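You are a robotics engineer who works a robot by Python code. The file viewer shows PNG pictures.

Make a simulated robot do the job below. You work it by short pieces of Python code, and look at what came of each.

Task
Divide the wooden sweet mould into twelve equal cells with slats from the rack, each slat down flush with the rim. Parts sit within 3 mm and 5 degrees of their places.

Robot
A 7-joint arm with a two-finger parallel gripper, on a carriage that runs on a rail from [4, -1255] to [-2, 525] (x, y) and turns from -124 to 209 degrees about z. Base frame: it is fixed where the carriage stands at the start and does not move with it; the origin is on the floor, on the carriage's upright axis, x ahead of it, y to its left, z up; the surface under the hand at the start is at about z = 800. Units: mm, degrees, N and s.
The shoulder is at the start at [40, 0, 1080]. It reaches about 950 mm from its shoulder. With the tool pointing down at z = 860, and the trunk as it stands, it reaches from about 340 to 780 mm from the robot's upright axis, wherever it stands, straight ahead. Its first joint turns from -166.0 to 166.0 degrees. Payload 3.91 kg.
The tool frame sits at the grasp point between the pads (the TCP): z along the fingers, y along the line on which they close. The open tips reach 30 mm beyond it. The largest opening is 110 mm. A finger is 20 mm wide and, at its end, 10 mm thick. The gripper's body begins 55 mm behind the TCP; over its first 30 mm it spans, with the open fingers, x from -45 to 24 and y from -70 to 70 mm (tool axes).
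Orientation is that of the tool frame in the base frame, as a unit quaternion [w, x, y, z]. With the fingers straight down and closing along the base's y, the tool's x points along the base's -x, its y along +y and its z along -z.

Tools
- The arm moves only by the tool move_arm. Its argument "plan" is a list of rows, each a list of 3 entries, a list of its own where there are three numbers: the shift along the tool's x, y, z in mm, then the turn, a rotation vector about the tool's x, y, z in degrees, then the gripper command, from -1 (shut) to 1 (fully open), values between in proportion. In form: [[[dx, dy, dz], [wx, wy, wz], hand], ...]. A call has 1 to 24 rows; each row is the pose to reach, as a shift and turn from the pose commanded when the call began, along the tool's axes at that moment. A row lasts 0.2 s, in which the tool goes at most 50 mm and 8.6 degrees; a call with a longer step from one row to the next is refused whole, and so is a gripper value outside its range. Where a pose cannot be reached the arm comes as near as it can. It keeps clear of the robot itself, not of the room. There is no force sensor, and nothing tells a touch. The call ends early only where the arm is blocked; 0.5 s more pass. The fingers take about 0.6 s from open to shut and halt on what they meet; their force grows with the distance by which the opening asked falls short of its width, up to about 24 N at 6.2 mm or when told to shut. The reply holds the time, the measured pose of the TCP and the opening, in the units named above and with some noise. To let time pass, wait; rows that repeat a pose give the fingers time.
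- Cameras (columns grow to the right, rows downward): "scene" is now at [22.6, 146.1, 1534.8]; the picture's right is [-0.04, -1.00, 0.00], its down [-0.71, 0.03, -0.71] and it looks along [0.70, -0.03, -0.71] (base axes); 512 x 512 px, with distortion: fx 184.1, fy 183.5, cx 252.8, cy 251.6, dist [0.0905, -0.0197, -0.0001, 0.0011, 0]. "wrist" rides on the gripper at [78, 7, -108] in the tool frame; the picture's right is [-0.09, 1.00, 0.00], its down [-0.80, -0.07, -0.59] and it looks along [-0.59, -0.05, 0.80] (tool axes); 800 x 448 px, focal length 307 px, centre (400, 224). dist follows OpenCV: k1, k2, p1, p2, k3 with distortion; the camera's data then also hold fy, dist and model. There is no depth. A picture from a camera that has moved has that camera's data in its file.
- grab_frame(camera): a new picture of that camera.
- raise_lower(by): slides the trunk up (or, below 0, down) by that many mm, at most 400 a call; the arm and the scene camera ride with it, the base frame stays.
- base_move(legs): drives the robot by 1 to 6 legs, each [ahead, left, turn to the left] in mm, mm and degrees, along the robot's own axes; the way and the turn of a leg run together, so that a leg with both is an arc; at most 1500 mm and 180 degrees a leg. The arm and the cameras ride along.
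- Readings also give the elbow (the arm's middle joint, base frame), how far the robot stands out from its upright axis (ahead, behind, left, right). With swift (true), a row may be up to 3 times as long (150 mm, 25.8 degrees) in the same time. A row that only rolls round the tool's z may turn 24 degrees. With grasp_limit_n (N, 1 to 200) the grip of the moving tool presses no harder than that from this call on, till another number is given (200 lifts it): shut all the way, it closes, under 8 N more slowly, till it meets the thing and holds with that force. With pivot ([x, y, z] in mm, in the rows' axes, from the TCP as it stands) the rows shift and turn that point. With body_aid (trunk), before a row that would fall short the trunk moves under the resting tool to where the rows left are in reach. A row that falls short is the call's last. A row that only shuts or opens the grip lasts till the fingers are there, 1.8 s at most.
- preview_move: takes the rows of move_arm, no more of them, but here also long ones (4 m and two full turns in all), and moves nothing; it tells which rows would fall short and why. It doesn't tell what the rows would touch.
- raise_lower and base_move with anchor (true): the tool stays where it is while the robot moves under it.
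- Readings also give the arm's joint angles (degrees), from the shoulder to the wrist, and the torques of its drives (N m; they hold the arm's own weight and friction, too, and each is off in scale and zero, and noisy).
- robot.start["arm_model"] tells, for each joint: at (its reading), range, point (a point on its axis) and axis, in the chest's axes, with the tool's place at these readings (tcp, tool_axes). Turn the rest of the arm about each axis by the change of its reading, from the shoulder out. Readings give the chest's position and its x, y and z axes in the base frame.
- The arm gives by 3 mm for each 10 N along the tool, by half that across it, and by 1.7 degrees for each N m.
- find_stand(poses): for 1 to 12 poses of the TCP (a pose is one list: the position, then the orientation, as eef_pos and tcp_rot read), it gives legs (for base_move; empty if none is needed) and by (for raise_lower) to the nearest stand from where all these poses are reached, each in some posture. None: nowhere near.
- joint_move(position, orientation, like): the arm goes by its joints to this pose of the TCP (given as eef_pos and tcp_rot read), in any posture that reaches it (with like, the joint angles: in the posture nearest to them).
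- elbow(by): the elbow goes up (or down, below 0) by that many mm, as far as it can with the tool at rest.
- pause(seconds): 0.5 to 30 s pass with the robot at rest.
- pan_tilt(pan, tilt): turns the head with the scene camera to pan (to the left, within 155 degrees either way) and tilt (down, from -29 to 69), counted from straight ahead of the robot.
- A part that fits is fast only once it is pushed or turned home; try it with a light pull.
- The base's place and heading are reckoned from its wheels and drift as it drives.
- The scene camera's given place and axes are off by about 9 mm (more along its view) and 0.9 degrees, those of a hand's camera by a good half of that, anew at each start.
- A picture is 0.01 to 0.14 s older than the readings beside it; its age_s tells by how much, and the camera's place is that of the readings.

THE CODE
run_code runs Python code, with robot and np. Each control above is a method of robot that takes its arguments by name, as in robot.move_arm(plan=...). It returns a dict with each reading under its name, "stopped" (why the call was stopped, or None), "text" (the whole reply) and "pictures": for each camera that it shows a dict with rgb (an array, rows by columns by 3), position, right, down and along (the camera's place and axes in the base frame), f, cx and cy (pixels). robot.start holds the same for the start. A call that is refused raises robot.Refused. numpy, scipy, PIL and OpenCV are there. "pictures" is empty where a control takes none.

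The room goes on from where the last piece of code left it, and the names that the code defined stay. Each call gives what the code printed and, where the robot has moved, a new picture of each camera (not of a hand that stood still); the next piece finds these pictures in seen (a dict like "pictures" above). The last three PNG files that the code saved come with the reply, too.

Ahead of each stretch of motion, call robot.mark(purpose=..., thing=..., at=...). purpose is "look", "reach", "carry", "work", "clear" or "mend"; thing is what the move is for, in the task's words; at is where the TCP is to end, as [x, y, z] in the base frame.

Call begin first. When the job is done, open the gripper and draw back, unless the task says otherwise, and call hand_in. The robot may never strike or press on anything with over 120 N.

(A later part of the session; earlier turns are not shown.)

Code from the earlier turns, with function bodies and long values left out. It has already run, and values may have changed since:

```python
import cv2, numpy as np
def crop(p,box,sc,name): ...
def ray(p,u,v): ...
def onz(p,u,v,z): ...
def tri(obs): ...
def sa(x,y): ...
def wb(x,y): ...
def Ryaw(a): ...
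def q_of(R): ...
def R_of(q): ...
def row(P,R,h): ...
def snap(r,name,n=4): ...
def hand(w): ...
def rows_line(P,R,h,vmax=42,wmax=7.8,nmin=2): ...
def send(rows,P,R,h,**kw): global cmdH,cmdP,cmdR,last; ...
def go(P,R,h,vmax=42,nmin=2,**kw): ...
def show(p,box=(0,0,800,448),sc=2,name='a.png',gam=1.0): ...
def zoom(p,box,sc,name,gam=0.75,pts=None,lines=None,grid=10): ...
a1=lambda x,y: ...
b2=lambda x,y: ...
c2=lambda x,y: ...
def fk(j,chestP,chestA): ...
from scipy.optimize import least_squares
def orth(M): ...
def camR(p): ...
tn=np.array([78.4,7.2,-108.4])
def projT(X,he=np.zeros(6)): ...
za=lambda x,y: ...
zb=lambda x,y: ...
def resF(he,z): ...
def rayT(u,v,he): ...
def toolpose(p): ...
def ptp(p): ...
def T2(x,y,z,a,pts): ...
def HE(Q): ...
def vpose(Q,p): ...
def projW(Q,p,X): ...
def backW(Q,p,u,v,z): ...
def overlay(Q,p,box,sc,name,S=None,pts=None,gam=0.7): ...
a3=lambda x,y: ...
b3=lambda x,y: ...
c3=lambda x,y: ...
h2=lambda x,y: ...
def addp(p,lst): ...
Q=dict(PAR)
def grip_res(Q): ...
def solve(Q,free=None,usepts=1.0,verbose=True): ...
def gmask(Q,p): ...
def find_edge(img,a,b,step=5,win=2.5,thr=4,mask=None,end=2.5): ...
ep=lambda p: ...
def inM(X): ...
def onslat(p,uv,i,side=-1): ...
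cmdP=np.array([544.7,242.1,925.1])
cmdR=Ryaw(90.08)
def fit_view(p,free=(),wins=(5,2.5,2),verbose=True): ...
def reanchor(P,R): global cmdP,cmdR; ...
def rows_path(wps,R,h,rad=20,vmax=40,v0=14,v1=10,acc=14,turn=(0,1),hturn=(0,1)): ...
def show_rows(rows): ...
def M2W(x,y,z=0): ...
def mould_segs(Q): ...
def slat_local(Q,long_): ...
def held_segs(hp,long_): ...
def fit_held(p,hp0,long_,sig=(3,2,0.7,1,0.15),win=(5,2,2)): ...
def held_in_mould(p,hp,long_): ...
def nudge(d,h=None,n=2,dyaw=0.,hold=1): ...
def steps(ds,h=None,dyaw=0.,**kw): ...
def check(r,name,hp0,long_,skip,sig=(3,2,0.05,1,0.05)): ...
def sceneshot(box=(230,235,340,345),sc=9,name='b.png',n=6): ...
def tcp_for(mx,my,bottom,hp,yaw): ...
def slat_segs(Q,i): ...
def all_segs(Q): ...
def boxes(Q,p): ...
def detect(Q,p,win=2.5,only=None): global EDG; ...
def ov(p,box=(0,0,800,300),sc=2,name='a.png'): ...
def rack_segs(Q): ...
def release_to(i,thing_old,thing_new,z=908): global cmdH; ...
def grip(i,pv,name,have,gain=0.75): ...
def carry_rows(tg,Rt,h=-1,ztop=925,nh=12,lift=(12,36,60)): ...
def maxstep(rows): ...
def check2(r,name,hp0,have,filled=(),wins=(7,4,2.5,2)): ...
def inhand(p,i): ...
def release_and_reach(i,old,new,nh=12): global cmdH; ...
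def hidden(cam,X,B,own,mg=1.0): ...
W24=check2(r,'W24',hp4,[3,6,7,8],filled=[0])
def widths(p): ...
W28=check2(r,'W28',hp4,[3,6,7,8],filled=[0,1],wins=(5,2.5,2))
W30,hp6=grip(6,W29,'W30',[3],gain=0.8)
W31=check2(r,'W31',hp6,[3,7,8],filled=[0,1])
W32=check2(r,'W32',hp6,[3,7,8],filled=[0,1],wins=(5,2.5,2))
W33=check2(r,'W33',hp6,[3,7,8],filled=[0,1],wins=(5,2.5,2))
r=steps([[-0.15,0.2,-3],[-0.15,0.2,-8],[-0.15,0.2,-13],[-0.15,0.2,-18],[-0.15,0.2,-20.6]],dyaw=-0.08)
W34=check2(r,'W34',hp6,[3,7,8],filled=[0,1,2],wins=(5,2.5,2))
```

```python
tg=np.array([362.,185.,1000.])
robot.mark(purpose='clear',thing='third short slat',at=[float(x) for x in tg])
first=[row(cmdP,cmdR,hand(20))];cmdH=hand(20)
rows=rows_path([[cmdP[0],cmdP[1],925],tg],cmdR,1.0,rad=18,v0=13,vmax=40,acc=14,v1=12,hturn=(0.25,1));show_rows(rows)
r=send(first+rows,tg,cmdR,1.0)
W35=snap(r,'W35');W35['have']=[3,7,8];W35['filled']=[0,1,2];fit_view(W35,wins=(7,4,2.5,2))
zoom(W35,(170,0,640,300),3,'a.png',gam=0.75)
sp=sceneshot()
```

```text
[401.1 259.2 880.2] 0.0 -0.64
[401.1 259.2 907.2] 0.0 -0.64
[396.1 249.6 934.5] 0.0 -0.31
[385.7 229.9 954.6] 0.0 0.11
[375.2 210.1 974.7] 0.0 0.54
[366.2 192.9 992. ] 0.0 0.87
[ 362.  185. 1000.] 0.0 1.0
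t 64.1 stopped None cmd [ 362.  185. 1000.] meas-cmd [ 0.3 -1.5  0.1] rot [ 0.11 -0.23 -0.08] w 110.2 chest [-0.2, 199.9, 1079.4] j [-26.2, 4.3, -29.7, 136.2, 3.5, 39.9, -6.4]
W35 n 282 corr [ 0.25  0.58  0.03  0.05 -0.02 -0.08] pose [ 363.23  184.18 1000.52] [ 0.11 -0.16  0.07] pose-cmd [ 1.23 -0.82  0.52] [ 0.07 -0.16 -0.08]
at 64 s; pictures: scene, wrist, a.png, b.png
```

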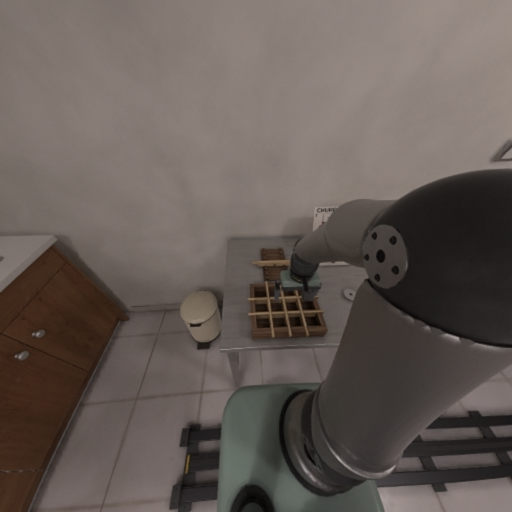

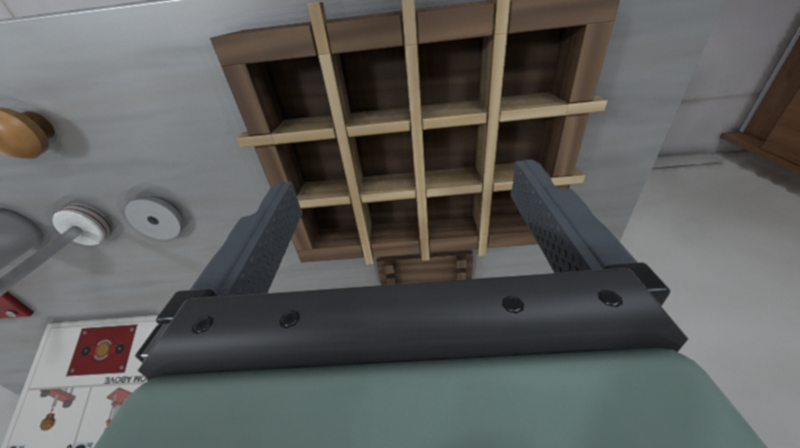

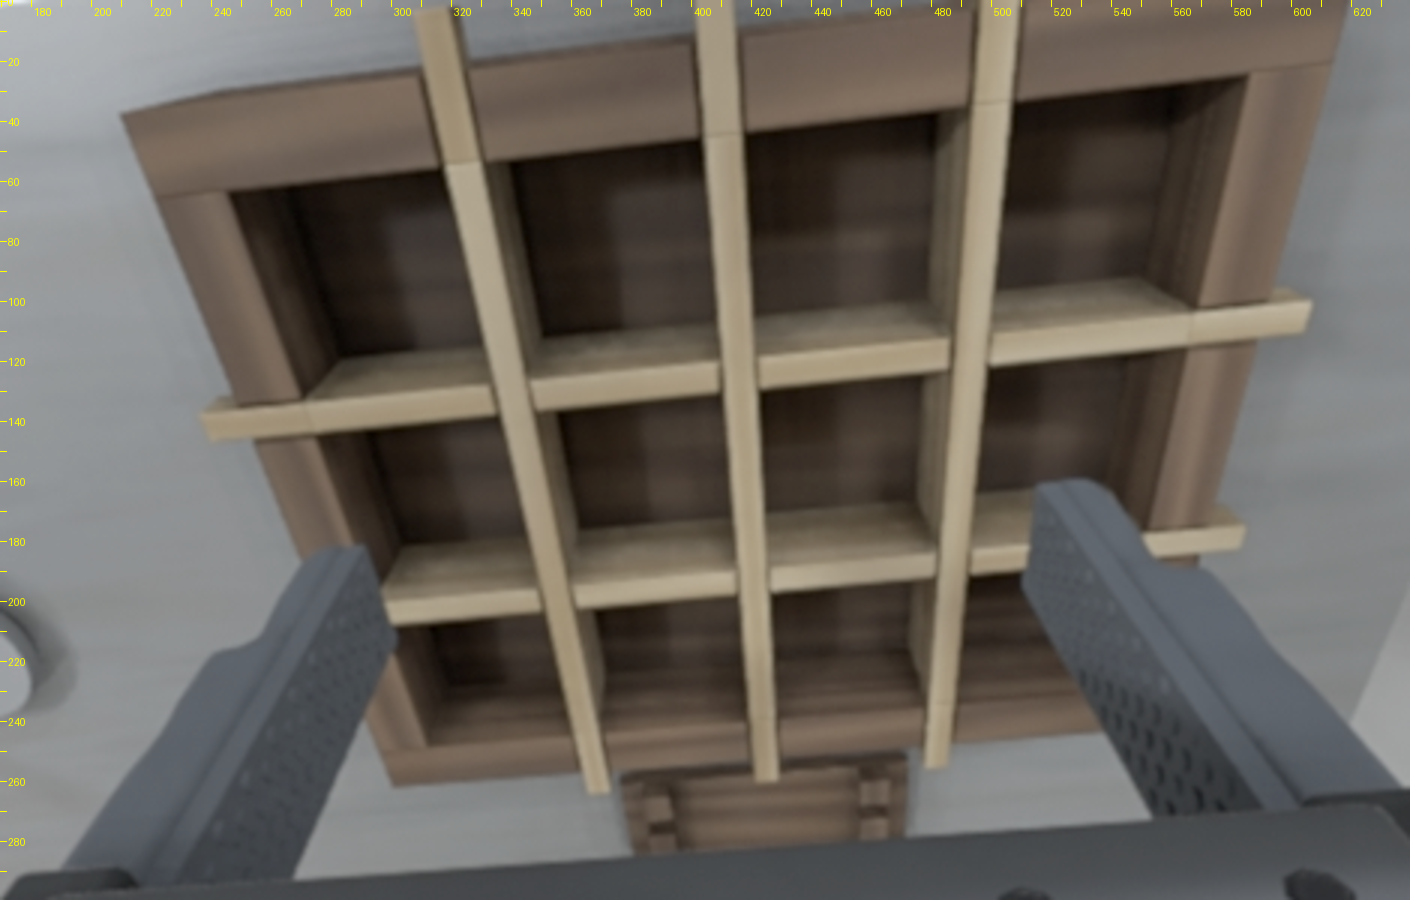

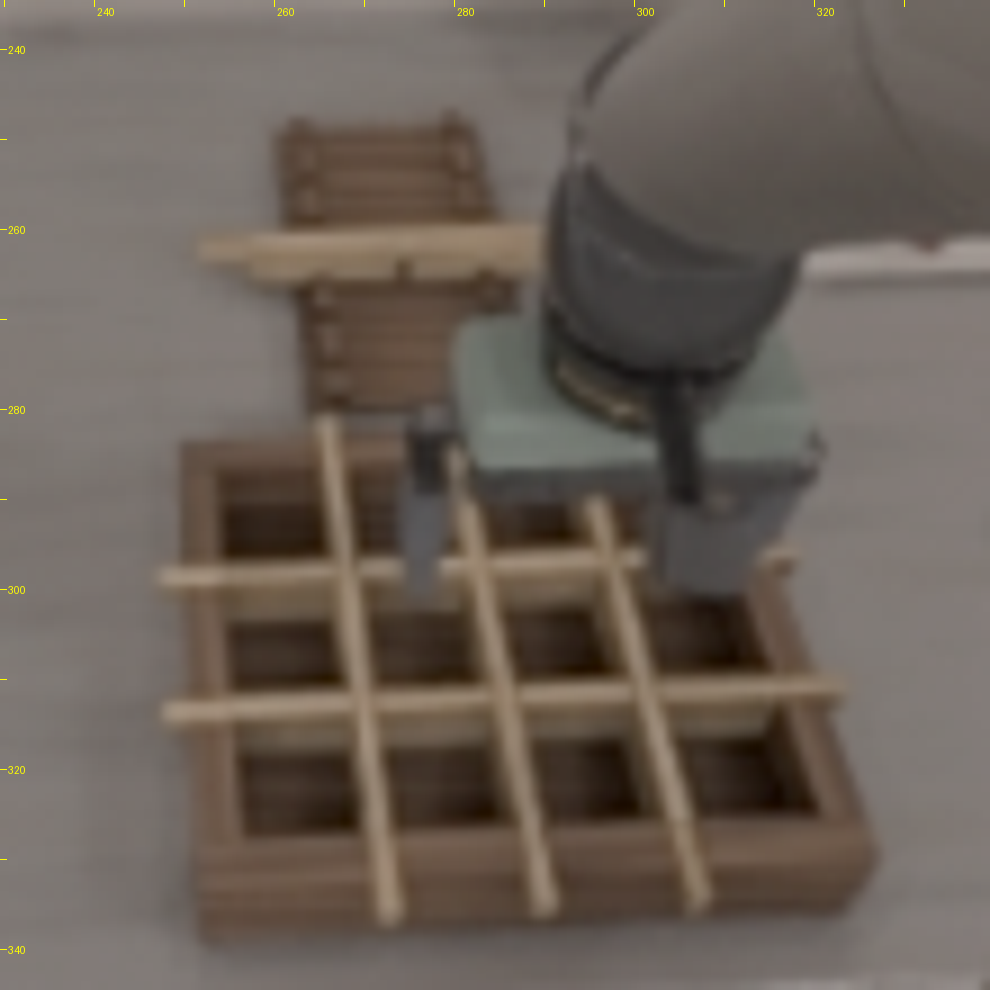

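```python
def fit_placed(x0,y0,a0,long_,views):
    h=(Q['Ll'] if long_ else Q['Ls'])/2;t=Q['th']/2
    def segs(x):
        loc=np.array([[(t,-h,0),(t,h,0)],[(-t,-h,0),(-t,h,0)],[(-t,-h,0),(t,-h,0)],[(-t,h,0),(t,h,0)]],float);loc[...,2]+=loc[...,1]*np.radians(x[4])
        X=M2W(x[0],x[1],x[2]);return T2(*X,Q['myaw']+a0+x[3],loc)
    x=np.array([x0,y0,0,0,0.])
    for w in(3,2):
        E=[];S=segs(x)
        for p in views:
            m=gmask(Q,p);img=p['rgb'].astype(float);P,R=vpose(Q,p);cam=P+R@(tn+HE(Q)[:3]);nv=S[0][0]-S[1][0];nv/=np.linalg.norm(nv);dx=(cam-S[0][0])@nv
            if p.get('held'):m[:,360:420]=1
            for k in range(4):
                if (k==0 and dx>20) or (k==1 and dx<-20):continue
                a,b=projW(Q,p,S[k]);E+=[(p,k,uv) for uv,g in find_edge(img,a,b,win=w,mask=m,thr=8)]
        def res(x):
            S=segs(x);pr={(id(p),k):projW(Q,p,S[k]) for p in views for k in range(4)};r=[]
            for p,k,uv in E:
                a,b=pr[id(p),k];d=(b-a)/np.linalg.norm(b-a);o=uv-a;r.append((d[0]*o[1]-d[1]*o[0])/.5)
            return np.r_[r,(x-[x0,y0,0,0,0])/[5,5,5,2,2]]
        f=least_squares(res,x,loss='soft_l1');x=f.x
    print('x,y,top above rim,yaw,pitch',x,'+-',np.sqrt(np.diag(np.linalg.inv(f.jac.T@f.jac))),len(E))
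fit_placed(-32.6,0,0,True,[W31,W34,W35]);fit_placed(32.6,0,0,True,[W31,W34,W35])
fit_placed(0,-62.2,-90,False,[W24,W28,W31,W34,W35]);fit_placed(0,0,-90,False,[W31,W34,W35]);fit_placed(0,62.2,-90,False,[W35])
print(r['eef_pos'],r['width'])
```

```text
x,y,top above rim,yaw,pitch [-32.55  -0.36   0.37  -0.03  -0.08] +- [0.12 0.35 0.3  0.08 0.19] 270
x,y,top above rim,yaw,pitch [32.79 -0.5   0.42 -0.05  0.  ] +- [0.21 0.37 0.23 0.15 0.16] 175
x,y,top above rim,yaw,pitch [ -0.91 -62.06   0.13  -0.14   0.15] +- [0.8  0.06 0.08 0.06 0.09] 289
x,y,top above rim,yaw,pitch [0.02 0.02 0.12 0.04 0.21] +- [0.8  0.06 0.12 0.04 0.1 ] 223
x,y,top above rim,yaw,pitch [-0.07 62.22 -0.06 -0.01 -0.03] +- [3.86 1.14 3.88 0.5  1.67] 51
[362.3, 183.5, 1000.1] 110.2
at 64 s; pictures: none, as the robot has not moved
```

Request:
hand_in()

```text
Handed in.
```

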